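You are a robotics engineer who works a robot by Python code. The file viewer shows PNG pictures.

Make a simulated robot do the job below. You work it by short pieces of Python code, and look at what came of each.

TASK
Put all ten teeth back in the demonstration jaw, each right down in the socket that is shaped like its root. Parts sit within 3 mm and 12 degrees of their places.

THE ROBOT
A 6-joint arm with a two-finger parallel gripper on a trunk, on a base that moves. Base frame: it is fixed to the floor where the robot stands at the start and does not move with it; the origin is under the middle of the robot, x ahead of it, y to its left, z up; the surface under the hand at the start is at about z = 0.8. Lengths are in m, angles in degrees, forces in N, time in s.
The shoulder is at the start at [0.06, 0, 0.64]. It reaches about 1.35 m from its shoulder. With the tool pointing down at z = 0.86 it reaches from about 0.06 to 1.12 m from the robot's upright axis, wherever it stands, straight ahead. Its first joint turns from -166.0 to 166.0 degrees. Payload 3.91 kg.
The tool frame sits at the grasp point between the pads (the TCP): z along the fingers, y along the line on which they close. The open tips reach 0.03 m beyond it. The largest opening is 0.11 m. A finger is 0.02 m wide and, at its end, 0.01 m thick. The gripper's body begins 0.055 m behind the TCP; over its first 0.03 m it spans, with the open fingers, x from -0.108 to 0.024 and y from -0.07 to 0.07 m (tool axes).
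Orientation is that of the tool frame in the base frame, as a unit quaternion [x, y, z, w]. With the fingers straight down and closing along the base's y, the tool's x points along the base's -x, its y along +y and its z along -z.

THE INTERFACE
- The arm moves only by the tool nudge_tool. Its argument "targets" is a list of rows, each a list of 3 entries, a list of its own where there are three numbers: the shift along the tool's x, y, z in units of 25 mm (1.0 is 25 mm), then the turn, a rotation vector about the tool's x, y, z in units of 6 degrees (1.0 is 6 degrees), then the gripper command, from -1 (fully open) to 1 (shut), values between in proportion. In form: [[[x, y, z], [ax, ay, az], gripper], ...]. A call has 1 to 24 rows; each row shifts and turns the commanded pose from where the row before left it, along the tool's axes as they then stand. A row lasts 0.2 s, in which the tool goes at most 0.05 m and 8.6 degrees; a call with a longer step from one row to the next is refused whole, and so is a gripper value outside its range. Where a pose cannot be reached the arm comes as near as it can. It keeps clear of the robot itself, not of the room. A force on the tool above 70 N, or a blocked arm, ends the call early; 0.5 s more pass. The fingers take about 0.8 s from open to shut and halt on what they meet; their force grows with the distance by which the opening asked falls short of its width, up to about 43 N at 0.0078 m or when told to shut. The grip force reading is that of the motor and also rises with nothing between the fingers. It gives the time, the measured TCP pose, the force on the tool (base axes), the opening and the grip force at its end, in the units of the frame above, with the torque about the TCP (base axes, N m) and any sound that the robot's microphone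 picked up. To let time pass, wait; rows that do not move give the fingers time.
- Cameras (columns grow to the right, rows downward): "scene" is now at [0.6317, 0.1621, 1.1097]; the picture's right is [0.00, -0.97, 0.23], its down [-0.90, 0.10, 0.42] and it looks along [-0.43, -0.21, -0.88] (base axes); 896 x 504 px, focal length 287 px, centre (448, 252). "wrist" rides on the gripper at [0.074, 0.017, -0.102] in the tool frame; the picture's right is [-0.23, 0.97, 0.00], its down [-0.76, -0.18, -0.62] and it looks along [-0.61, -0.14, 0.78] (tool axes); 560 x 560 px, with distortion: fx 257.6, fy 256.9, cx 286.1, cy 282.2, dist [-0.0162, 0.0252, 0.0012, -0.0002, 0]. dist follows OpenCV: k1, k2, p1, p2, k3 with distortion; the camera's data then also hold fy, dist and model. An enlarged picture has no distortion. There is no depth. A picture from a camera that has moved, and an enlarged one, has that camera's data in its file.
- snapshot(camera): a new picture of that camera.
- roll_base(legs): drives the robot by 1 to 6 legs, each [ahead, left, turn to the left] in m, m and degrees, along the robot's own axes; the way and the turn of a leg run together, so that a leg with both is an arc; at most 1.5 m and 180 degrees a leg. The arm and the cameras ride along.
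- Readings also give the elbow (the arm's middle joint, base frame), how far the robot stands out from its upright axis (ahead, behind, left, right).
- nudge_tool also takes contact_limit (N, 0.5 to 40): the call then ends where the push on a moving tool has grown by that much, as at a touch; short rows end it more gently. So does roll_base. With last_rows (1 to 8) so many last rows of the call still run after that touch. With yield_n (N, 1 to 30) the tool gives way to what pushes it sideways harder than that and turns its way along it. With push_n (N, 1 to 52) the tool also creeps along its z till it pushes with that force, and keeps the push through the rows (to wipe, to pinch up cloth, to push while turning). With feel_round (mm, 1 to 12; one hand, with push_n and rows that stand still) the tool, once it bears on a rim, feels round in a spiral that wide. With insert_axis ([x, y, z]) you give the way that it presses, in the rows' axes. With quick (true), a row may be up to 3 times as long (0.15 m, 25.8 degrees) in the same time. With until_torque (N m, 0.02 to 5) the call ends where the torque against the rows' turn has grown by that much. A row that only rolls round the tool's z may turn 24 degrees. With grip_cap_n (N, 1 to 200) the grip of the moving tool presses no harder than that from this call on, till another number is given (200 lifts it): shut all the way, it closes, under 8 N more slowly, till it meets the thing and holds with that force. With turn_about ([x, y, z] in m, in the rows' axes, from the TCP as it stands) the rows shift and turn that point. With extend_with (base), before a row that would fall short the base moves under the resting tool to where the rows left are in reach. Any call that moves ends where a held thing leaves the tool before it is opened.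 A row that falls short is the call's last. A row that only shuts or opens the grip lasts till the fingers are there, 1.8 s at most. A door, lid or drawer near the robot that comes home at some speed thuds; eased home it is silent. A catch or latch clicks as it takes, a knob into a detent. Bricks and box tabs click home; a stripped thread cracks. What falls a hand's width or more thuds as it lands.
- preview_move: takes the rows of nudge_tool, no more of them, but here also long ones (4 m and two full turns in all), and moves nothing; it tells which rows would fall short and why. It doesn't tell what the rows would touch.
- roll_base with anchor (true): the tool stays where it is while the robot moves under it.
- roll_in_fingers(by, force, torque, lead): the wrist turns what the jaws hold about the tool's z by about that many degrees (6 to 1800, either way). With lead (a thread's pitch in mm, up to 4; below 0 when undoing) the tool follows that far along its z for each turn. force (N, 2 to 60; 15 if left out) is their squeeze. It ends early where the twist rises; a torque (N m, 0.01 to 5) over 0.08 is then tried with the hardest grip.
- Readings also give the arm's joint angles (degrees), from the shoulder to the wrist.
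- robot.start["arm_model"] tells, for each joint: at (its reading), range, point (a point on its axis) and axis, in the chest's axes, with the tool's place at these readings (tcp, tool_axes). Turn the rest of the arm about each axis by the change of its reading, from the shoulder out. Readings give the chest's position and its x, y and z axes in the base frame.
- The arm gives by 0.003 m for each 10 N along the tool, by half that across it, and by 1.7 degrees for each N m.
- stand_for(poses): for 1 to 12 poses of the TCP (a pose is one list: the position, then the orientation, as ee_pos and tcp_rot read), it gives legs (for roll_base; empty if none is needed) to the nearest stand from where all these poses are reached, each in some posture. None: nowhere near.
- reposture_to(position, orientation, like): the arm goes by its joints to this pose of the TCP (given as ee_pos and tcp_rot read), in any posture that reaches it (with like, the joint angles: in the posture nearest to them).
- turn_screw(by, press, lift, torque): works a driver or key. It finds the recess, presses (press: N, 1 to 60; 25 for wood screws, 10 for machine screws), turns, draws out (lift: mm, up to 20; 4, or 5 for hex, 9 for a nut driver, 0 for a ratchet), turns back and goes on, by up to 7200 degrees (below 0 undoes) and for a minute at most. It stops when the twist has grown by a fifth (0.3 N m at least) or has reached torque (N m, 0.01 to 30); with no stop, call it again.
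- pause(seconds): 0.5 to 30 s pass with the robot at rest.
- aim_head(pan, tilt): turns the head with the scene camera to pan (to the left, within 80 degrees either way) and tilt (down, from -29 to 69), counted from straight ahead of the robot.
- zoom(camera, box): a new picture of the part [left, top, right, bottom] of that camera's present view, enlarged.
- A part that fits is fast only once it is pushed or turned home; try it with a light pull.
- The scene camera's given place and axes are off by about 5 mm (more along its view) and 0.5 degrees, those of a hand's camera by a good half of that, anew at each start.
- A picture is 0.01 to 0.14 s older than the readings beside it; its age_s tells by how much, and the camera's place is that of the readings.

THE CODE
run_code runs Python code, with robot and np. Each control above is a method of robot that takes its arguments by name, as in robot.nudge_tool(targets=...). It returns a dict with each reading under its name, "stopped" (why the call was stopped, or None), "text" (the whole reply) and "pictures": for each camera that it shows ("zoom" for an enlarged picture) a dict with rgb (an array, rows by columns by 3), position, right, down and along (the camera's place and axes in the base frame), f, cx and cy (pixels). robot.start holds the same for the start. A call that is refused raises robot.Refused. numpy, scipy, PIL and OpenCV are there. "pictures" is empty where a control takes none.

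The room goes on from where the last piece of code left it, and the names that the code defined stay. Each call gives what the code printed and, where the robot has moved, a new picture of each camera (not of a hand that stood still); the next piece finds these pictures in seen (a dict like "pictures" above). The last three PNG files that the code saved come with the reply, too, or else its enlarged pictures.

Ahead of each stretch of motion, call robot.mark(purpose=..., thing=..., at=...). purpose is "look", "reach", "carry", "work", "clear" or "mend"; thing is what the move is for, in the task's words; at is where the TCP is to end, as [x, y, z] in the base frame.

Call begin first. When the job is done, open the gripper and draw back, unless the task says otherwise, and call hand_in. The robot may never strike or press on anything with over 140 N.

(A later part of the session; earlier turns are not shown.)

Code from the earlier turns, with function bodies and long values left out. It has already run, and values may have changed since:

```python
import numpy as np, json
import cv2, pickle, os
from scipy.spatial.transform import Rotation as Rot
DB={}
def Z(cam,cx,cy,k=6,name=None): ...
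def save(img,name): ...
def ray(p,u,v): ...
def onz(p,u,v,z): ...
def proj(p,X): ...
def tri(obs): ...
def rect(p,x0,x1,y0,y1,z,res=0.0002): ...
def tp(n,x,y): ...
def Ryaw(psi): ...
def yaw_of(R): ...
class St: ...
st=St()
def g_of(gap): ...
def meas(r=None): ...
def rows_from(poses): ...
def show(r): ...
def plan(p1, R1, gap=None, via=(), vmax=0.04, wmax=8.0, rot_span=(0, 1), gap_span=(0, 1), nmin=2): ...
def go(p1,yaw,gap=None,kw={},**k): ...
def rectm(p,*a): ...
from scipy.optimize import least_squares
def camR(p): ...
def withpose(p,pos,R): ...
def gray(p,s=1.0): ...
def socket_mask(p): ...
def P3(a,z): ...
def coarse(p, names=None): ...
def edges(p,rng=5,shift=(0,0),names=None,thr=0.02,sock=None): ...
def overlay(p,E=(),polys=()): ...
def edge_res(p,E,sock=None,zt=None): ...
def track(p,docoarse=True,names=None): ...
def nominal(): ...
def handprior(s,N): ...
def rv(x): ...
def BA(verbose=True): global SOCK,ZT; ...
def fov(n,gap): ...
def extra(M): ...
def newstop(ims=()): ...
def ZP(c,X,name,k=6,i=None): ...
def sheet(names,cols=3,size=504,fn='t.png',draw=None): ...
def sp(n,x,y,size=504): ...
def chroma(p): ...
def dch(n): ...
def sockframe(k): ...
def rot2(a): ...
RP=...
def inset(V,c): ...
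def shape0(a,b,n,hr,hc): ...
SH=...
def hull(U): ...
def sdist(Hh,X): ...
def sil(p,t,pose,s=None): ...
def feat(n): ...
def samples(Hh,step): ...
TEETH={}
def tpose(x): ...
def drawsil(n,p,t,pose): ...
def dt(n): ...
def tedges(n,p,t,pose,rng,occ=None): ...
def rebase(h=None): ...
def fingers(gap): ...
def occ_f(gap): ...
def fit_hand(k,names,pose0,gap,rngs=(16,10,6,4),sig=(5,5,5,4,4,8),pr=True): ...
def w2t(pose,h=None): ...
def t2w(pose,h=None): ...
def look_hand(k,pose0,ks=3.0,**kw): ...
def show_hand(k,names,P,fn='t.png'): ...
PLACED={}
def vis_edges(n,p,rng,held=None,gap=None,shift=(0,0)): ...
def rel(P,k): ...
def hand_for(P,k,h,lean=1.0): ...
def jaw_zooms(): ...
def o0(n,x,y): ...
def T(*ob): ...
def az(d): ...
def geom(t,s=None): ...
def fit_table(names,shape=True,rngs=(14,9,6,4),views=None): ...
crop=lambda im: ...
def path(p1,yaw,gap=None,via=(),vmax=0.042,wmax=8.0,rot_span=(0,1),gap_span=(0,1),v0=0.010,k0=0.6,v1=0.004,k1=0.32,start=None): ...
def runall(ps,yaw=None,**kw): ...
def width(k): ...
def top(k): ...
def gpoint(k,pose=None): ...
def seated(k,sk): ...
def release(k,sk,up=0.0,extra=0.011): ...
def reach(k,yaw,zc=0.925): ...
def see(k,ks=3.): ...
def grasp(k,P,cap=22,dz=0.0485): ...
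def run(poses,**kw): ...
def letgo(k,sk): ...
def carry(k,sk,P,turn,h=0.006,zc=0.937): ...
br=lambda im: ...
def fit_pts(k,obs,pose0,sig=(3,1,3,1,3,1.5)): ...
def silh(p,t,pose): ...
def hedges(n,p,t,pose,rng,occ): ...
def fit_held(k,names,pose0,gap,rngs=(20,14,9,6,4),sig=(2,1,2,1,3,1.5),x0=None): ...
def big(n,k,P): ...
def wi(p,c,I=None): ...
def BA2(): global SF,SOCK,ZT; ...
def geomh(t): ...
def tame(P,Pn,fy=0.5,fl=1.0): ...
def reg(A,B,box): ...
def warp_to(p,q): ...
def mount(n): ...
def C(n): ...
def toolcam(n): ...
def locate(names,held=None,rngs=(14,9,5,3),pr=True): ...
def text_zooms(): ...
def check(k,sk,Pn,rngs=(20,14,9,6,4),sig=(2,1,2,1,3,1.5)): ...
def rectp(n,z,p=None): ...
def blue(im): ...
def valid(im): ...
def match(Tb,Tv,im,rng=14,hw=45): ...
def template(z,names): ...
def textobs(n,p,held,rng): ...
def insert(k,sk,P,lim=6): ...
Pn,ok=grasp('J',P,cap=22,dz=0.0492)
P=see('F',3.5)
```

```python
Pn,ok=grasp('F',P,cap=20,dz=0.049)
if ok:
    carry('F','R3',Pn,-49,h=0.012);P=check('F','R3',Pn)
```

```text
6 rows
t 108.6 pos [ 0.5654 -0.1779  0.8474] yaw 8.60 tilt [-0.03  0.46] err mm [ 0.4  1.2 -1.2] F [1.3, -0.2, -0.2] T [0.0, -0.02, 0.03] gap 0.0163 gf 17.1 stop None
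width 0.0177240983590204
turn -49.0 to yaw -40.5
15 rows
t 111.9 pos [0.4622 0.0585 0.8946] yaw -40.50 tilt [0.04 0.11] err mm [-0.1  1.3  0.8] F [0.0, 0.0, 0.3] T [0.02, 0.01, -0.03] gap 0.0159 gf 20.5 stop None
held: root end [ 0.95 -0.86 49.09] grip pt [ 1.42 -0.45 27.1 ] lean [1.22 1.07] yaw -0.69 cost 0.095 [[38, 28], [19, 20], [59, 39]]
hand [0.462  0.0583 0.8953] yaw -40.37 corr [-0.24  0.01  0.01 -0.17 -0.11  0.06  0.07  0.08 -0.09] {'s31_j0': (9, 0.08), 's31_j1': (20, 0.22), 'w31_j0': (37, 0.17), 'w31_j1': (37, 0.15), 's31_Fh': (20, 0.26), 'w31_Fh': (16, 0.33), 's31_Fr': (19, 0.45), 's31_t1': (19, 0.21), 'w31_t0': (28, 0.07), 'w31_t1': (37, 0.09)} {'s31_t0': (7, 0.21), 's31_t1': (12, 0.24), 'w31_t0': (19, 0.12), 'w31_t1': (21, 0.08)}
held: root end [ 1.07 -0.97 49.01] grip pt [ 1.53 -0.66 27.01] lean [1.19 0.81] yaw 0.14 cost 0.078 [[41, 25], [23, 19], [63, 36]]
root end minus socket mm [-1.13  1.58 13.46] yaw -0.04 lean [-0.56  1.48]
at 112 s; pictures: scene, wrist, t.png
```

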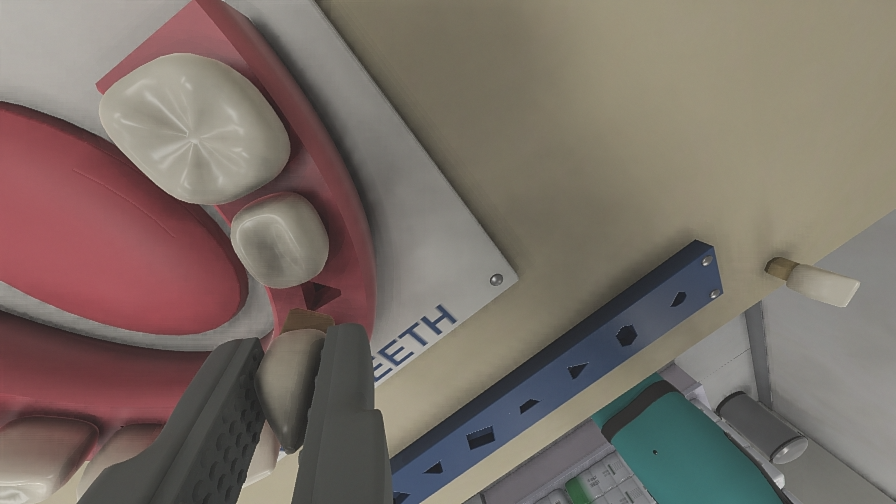

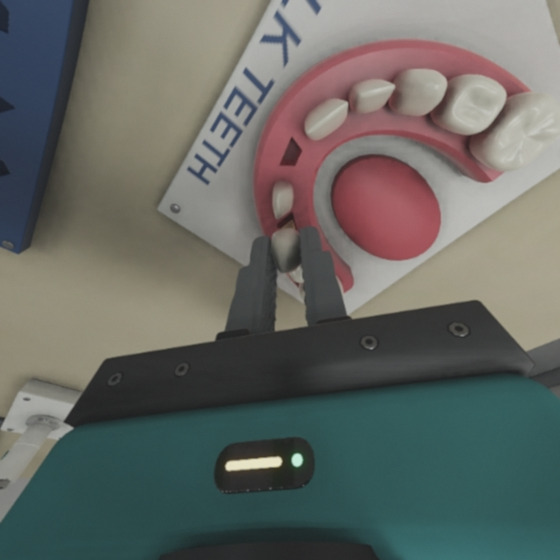

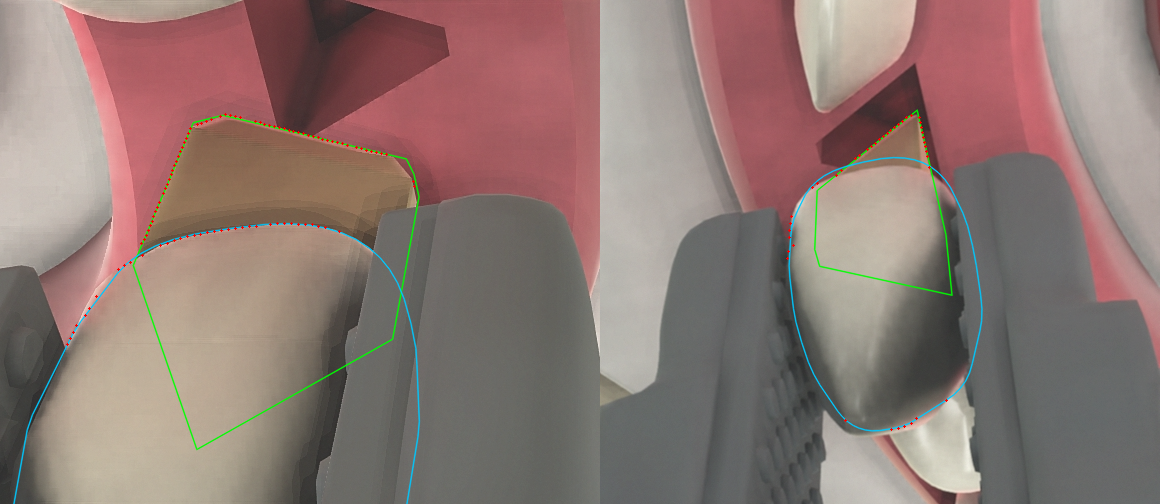

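```python
def geomh(t):
    root,cr=geom(t);m=len(RP[t]);root=root.copy();V=inset(RP[t],SH[t][0]);c=np.array([0,{3:-1.9,1:0.3,2:-0.4}.get(t,0)]);sc={1:.78,2:.8,3:.76,4:.84,5:.89}[t]
    root[:m]=P3(c+(V-c)*sc,-1.0)*1e-3;return root,cr
names=['s31_Fh','w31_Fh','s31_Fr']
P1=fit_pts('F',[('s31_Fr',0,341,127),('s31_Fr',3,559,178),('w31_Fh',1,317,144)],P)
P2=fit_held('F',names,(P1[0],P[1]),st.r['finger_gap'],rngs=(9,6,4));rel(P2,'R3');rel(P1,'R3')
save(np.hstack([big(names[-1],'F',P2)[:,148:748],big(names[1],'F',P2)[28:532]]),'t.png')
```

```text
pts [ 0.93 -1.02 48.27] [0.2  0.65] 0.11644187516877672 [-1.8 -0.8  2.2  0.6  0.3 -0.5]
held: root end [ 0.9  -1.04 49.06] grip pt [ 1.58 -0.61 27.07] lean [1.77 1.12] yaw 0.53 cost 0.082 [[37, 30], [15, 16], [70, 37]]
root end minus socket mm [-1.04  1.42 13.41] yaw -0.43 lean [-0.79  2.09]
root end minus socket mm [-1.06  1.45 14.2 ] yaw -0.02 lean [0.1  0.71]
at 112 s; pictures: t.png
```

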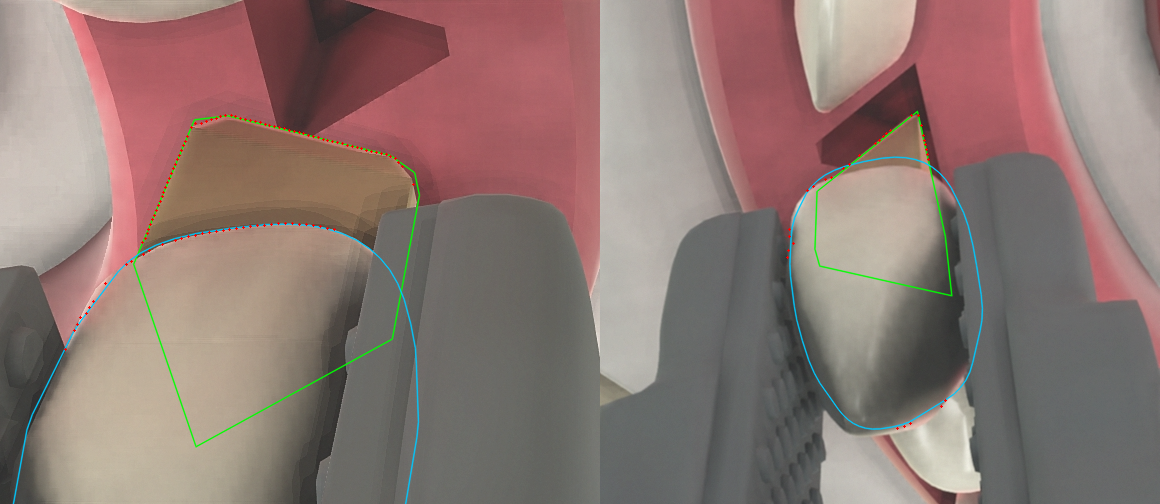

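```python
P=P1;d=insert('F','R3',P)
```

```text
t 114.9 pos [0.4634 0.0571 0.8666] yaw -40.35 tilt [-0.09  0.76] err mm [0.4 0.8 3.5] F [0.0, -1.4, 1.3] T [-0.1, 0.03, 0.03] gap 0.0159 gf 20.7 stop stopped in row 12: the force on the tool changed by as much as was asked; the commanded pose now lies on the row's line, as far along as the tool got
hand [0.4632 0.0569 0.8671] yaw -40.29 corr [-0.64  0.07  0.3  -0.14 -0.08  0.07  0.01  0.   -0.11] {'s32_j0': (4, 0.16), 'w32_j0': (28, 0.06), 'w32_j1': (23, 0.05), 's32_t0': (4, 0.21), 's32_t1': (4, 0.18), 'w32_t0': (28, 0.04), 'w32_t1': (28, 0.07)} {'s32_t0': (8, 0.12), 's32_t1': (12, 0.15), 'w32_t0': (13, 0.08), 'w32_t1': (21, 0.06)}
root end minus socket mm [ -0.01   0.57 -13.95] yaw 0.06 lean [0.28 0.08]
at 115 s; pictures: scene, wrist, t.png
```

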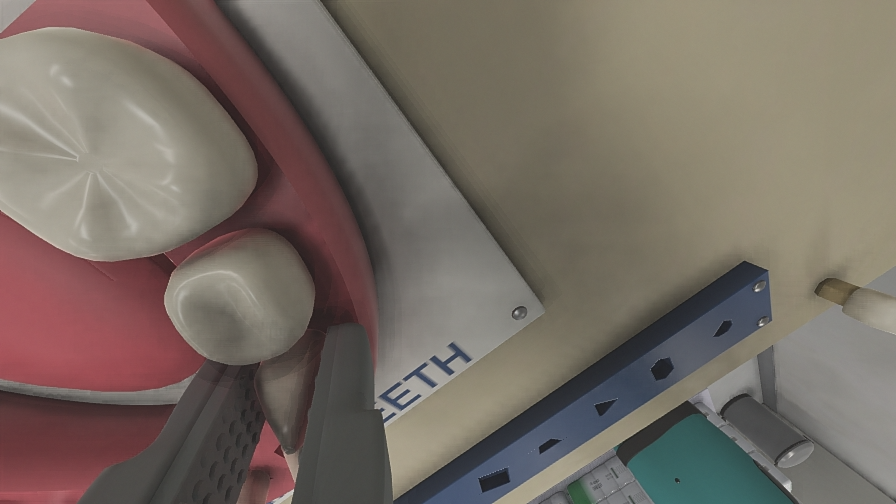

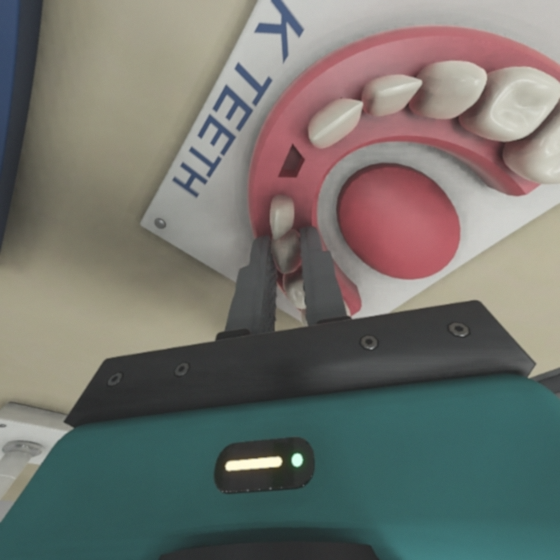

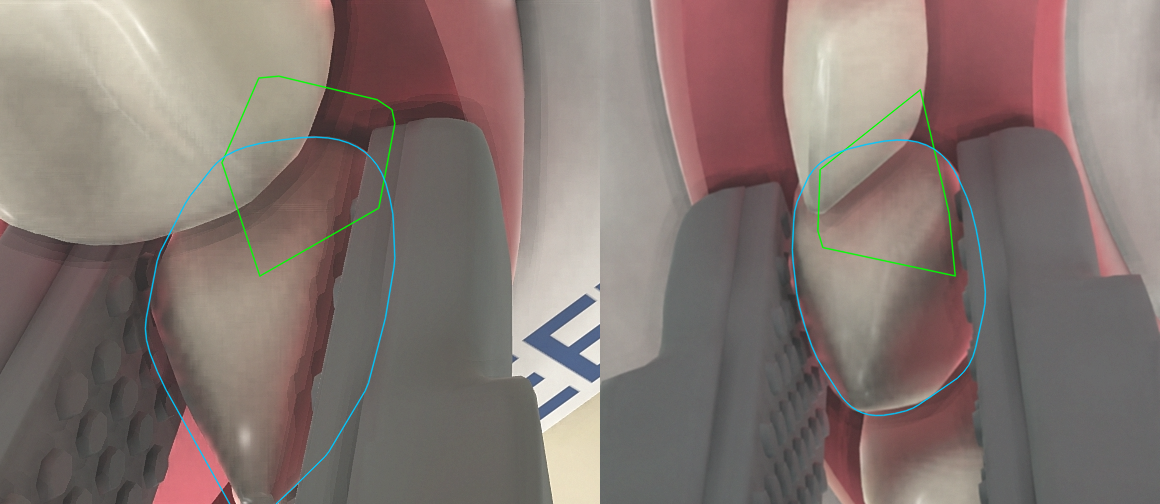

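```python
fit_table(['I'],shape=False,rngs=(10,6,4),views=['s2_I','w2_I','s27_I','w27_I','s7_I'])
letgo('F','R3')
reach('I',float(TEETH['I']['x'][2]-180));P=see('I',3.5)
```

```text
I [  0.2235  -0.1541 146.6462   0.8001] {'2': [0.3, -0.3, -0.2], '27': [-0.1, -0.1, -0.1], '7': [-0.2, 0.4, 0.4]} cost 0.106 n 523
t 115.7 pos [0.4637 0.0573 0.8665] yaw -40.39 tilt [-0.09  0.76] err mm [ 0.5  0.4 -0.6] F [0.3, -0.1, 0.7] T [-0.02, 0.02, 0.0] gap 0.0282 gf 0.0 stop None
14 rows
t 119.4 pos [ 0.2242 -0.1551  0.8765] yaw -33.36 tilt [0.13 0.44] err mm [ 0.6 -1.  -1.6] F [-1.3, 0.0, 0.8] T [-0.03, -0.01, -0.03] gap 0.0282 gf 0.0 stop None
in hand: root end [-0.41  0.09 76.9 ] grip pt [-0.32  0.23 54.9 ] lean x,y deg [0.22 0.36] yaw in tool -0.30 sd [0.06 0.03 0.08 0.11 0.2  0.32] cost 0.110 [[31, 57], [11, 53]]
world [ 0.2243 -0.1544  0.7995] yaw 146.88 map [  0.2235  -0.1541 146.6462   0.8001]
at 119 s; pictures: scene, wrist, t.png
```

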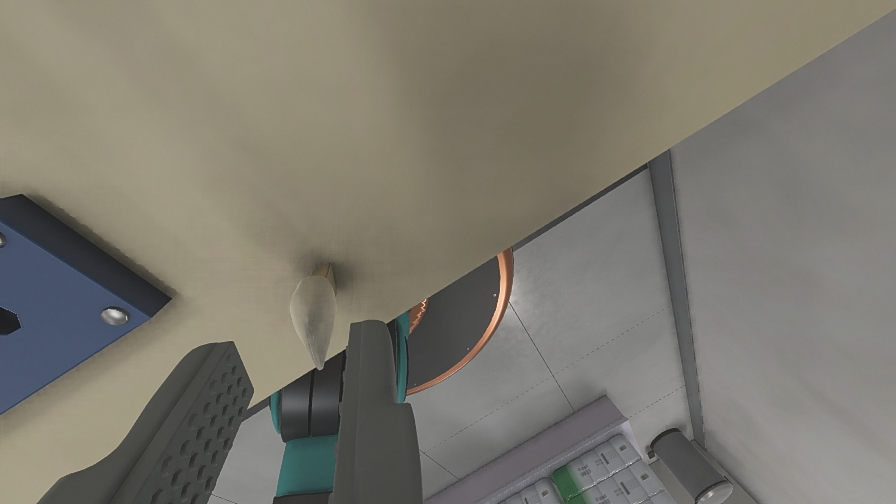

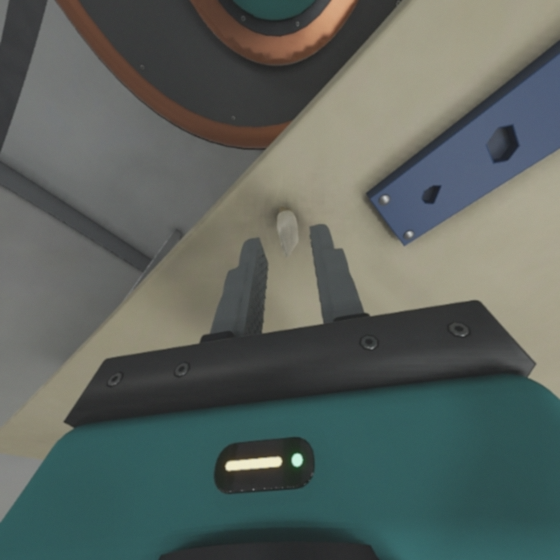

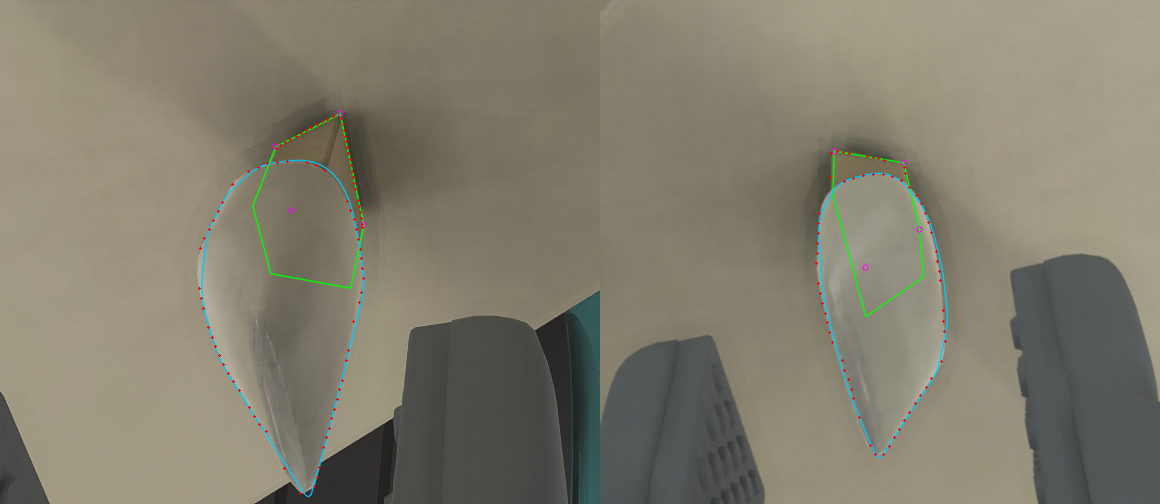

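```python
Pn,ok=grasp('I',P,cap=20,dz=0.049)
if ok:
    carry('I','R1',Pn,-45,h=0.014,zc=0.942);P=check('I','R1',Pn)
```

```text
6 rows
t 122.1 pos [ 0.2241 -0.1531  0.8481] yaw -32.88 tilt [-0.17 -0.19] err mm [-0.2  1.3 -0.4] F [0.2, -0.9, -0.1] T [0.01, -0.01, 0.0] gap 0.0113 gf 19.1 stop None
width 0.013127282261115803
turn -45.7 to yaw -78.8
17 rows
t 126.5 pos [0.4388 0.0953 0.8944] yaw -78.55 tilt [ 0.09 -0.07] err mm [ 0.4  0.6 -1.4] F [-0.2, -0.4, -0.3] T [0.02, 0.0, -0.02] gap 0.0113 gf 18.7 stop None
held: root end [ 0.01  0.29 48.73] grip pt [ 0.63  0.18 26.74] lean [ 1.62 -0.28] yaw -3.12 cost 0.164 [[36, 27], [17, 27], [44, 29]]
hand [0.4386 0.0951 0.8948] yaw -78.63 corr [-0.08  0.45  0.04 -0.26 -0.07 -0.02  0.21  0.12 -0.06] {'s34_j0': (24, 0.14), 'w34_j0': (8, 0.16), 's34_Ih': (24, 0.12), 'w34_Ih': (11, 0.27), 's34_Ir': (17, 0.26), 's34_t0': (23, 0.13), 's34_t1': (23, 0.15), 'w34_t0': (8, 0.19), 'w34_t1': (8, 0.16)} {'s34_t0': (14, 0.23), 's34_t1': (21, 0.15), 'w34_t0': (20, 0.17), 'w34_t1': (19, 0.14)}
held: root end [ 0.18 -0.03 48.73] grip pt [ 0.8   0.02 26.74] lean [1.6  0.12] yaw -1.07 cost 0.124 [[30, 24], [21, 24], [47, 37]]
root end minus socket mm [ 0.28  0.34 13.28] yaw 1.26 lean [-0.31  1.88]
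at 127 s; pictures: scene, wrist, t.png
```

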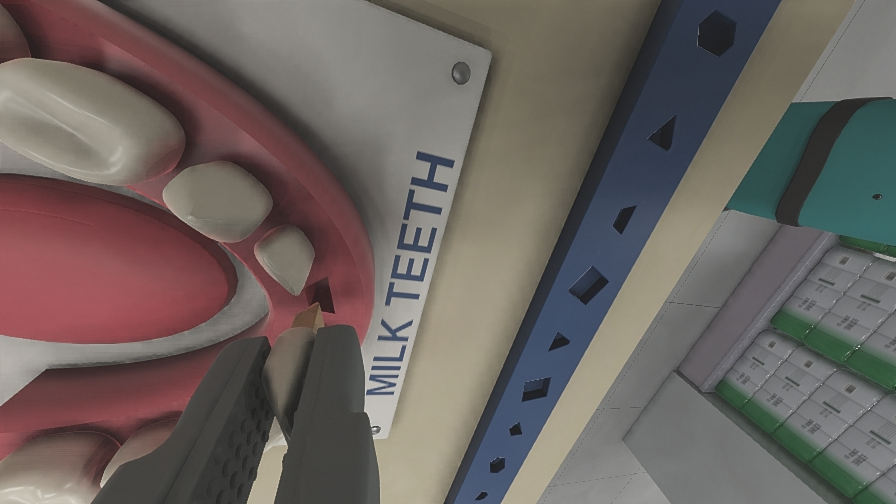

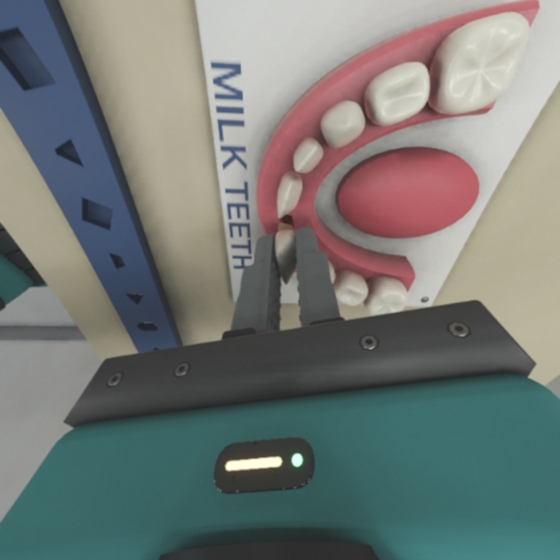

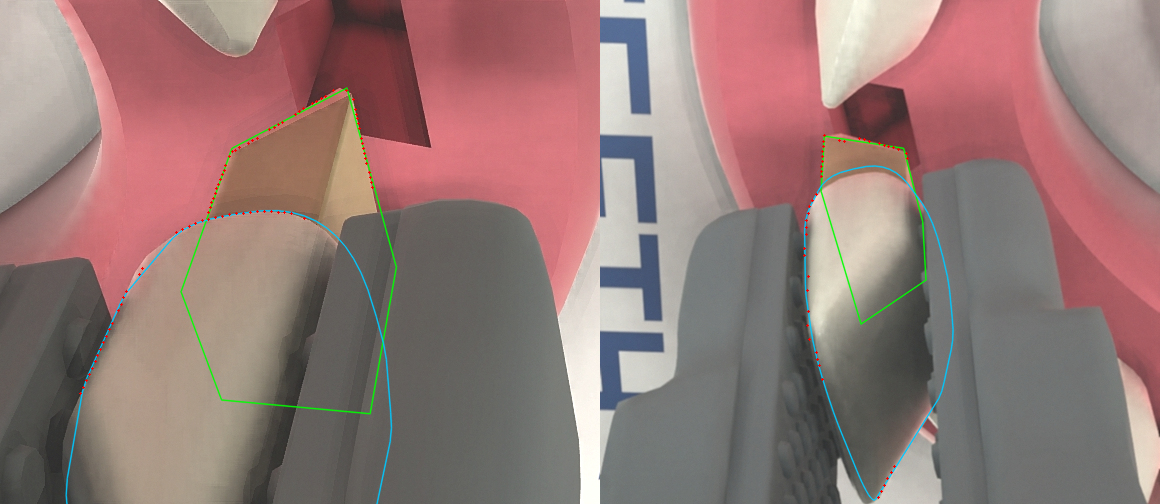

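```python
P1=fit_pts('I',[('s34_Ir',3,497,95),('s34_Ir',0,379,153),('w34_Ih',2,224,165),('w34_Ih',1,305,179)],Pn,sig=(3,1,3,.7,1,1));rel(P1,'R1')
if np.linalg.norm((P1[0]-P[0])[:2])<0.0005:
    P=((P1[0]+P[0])/2,Rot.from_matrix([P1[1],P1[1],P[1]]).mean().as_matrix());d=insert('I','R1',P)
```

```text
pts [ 0.35 -0.02 48.11] [0.3  0.09] 0.07199187851376271 [-0.1 -0.7  0.6  0.8  1.3  0.3 -0.4 -0.2]
root end minus socket mm [ 0.26  0.51 13.9 ] yaw 0.11 lean [-0.09  0.59]
t 129.1 pos [0.4385 0.0932 0.8653] yaw -79.13 tilt [-0.09  0.97] err mm [ 0.1 -0.6  2.1] F [0.8, -0.1, 6.2] T [-0.02, -0.02, -0.01] gap 0.0113 gf 19.0 stop None
hand [0.4382 0.094  0.8663] yaw -79.18 corr [-0.24  1.06  0.22 -0.17  0.01 -0.04  0.22  0.14 -0.04] {} {'s35_t0': (14, 0.11), 's35_t1': (16, 0.19), 'w35_t0': (13, 0.2), 'w35_t1': (16, 0.21)}
root end minus socket mm [ -0.3    0.22 -14.88] yaw -0.05 lean [ 0.09 -0.08]
at 129 s; pictures: scene, wrist, t.png
```

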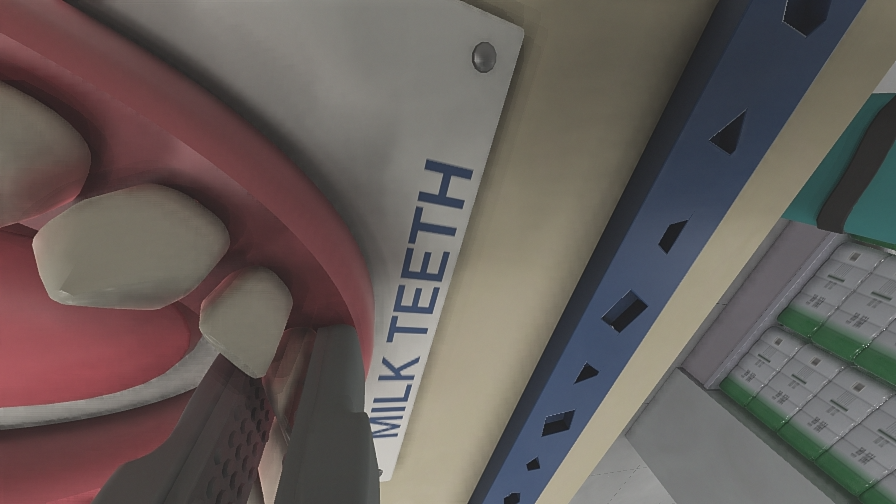

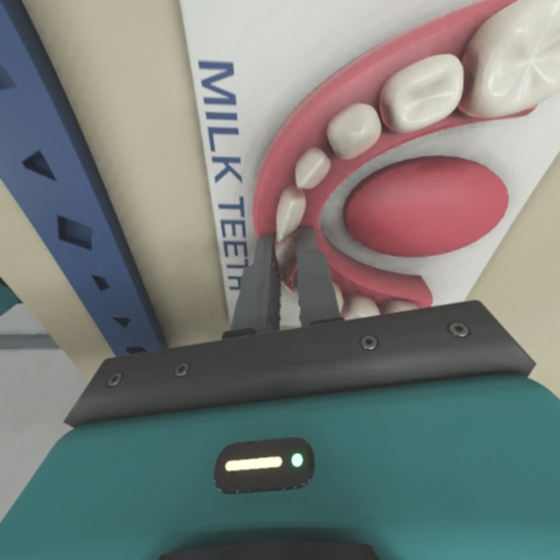

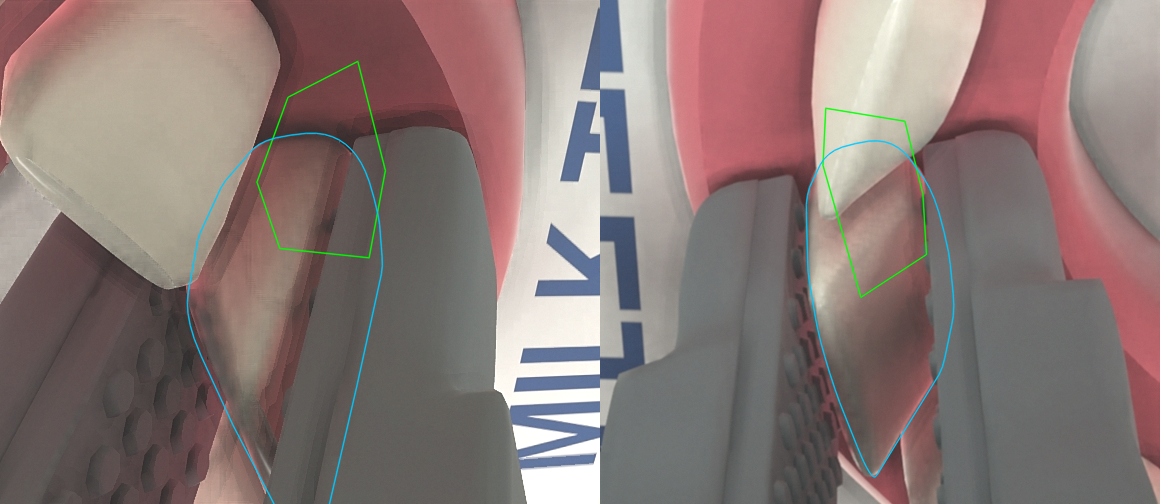

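```python
letgo('I','R1')
q=np.array([st.p[0]-0.01,st.p[1],0.99]);robot.mark(purpose='clear',thing='demonstration jaw',at=q.tolist())
r=runall(path(q,st.R,0.11,via=[[st.p[0],st.p[1],0.93]],gap_span=(.04,.0),rot_span=(0,0),v0=0.007,k0=.5,v1=0.008,k1=.5))
newstop();locate(text_zooms())
a=ZP('s',[0.478,0.10,0.845],'all',2.0);b=ZP('w',[0.478,0.10,0.845],'all',2.2)
def fin(n):
    p=C(n);im=DB[n]['rgb'].copy()
    for sk,(k,pose) in PLACED.items(): cv2.polylines(im,[((sil(p,TEETH[k]['t'],seated(k,sk))[1]-.5)*16).astype(np.int32)],True,(0,255,0),1,cv2.LINE_AA,4)
    return im
save(fin(a),'a.png');save(fin(b),'b.png')
```

```text
t 129.8 pos [0.4385 0.0931 0.8651] yaw -79.13 tilt [-0.09  0.97] err mm [ 0.3 -0.9 -1.2] F [-0.7, 0.1, -0.2] T [0.02, 0.0, -0.02] gap 0.0235 gf 0.0 stop None
7 rows
t 131.6 pos [0.4284 0.0937 0.9914] yaw -79.13 tilt [-0.09  0.97] err mm [ 0.2 -0.3  1.4] F [-0.5, 0.1, 0.7] T [0.03, -0.01, -0.01] gap 0.1097 gf 0.0 stop None
hand [0.4282 0.0943 0.9905] yaw -79.16 corr [-0.45  0.39 -0.76 -0.05  0.06 -0.    0.14  0.1   0.01] {} {'s36_t0': (20, 0.13), 's36_t1': (25, 0.15), 'w36_t0': (24, 0.16), 'w36_t1': (27, 0.16)}
at 132 s; pictures: scene, wrist, a.png, b.png
```

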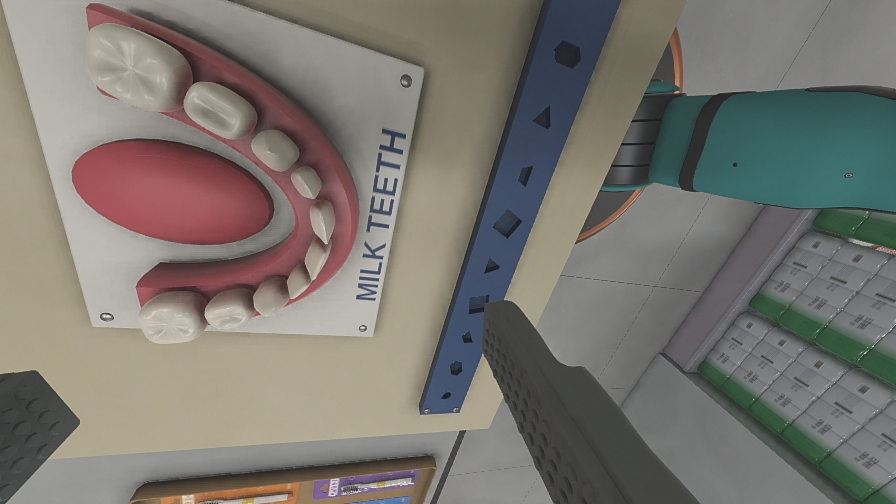

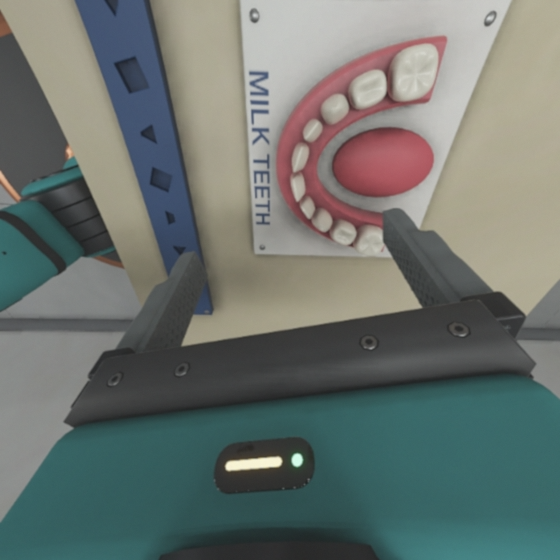

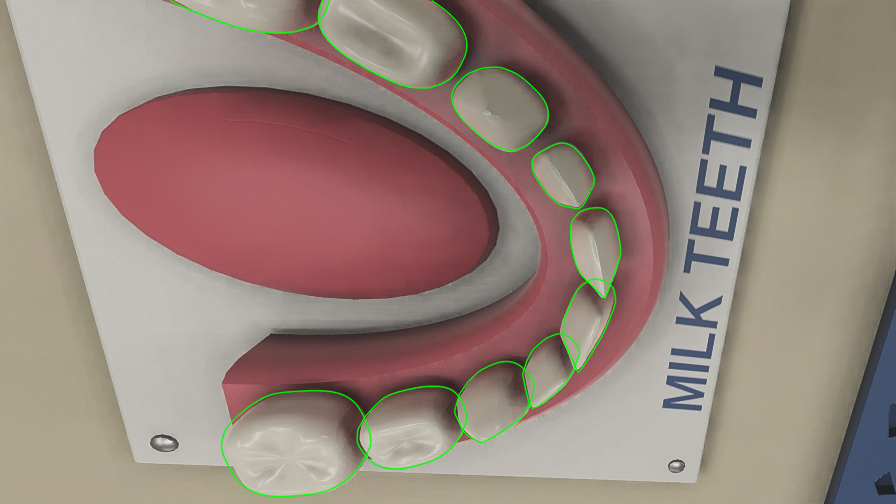

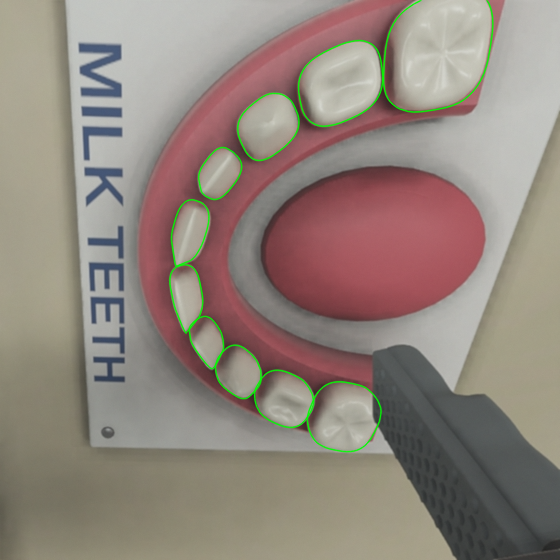

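```python
for sk in ['L5','L4','L3','L2','L1','R1','R2','R3','R4','R5']:
    k=PLACED[sk][0];t=TEETH[k]['t'];o,R=seated(k,sk);ns=[ZP('s',o+[0,0,.026],'f'+sk,4.),ZP('w',o+[0,0,.026],'f'+sk,6)];x=np.zeros(4)
    pf=lambda x:(o+x[:3]*1e-3,Rot.from_euler('z',x[3],degrees=True).as_matrix()@R)
    for rng in (10,6,4):
        E={}
        for n in ns:
            p=C(n);occ=lambda p,kind:[sil(p,TEETH[kk]['t'],seated(kk,s2))[1] for s2,(kk,_) in PLACED.items() if s2!=sk and (seated(kk,s2)[0]-p['position'])@p['along']>.03]
            E[n]=hedges(n,p,t,pf(x),rng,occ)[1]
        def f(x):
            r=np.concatenate([sdist(sil(C(n),t,pf(x))[1],E[n])[0] for n in ns if len(E[n])])/2.5;return np.r_[np.sign(r)*np.sqrt(np.log1p(r*r)),x/[4,4,4,10]]
        x=least_squares(f,x).x
    print(sk,'offset mm',x[:3].round(1),'turn %.1f'%x[3],[len(E[n]) for n in ns])
Z('scene',235,180,1.45);save(robot.snapshot(camera='scene')['pictures']['scene']['rgb'],'z.png')
```

```text
L5 offset mm [-0.5  0.4 -0.2] turn 0.5 [77, 102]
L4 offset mm [-0.4 -0.2 -0.3] turn 0.6 [39, 84]
L3 offset mm [-0.4  0.1  0.1] turn -0.2 [33, 58]
L2 offset mm [-0.5  0.   0.1] turn -0.4 [29, 50]
L1 offset mm [ 0.4 -0.3  0.9] turn -1.3 [39, 45]
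R1 offset mm [-0.3  0.1  1. ] turn -0.9 [43, 45]
R2 offset mm [-0.1 -0.6  0.2] turn -1.4 [51, 33]
R3 offset mm [-0.1  0.4 -0. ] turn -1.2 [71, 34]
R4 offset mm [ 0.5  0.1 -0.4] turn -0.4 [86, 43]
R5 offset mm [-0.6  0.  -0.4] turn -0.8 [138, 44]
at 132 s; pictures: z.png
```

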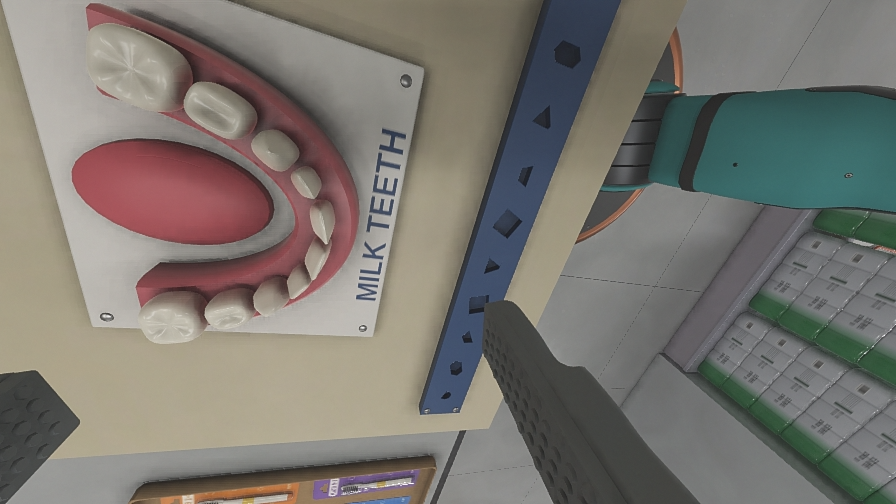

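Request:
hand_in()

```text
Handed in.
```

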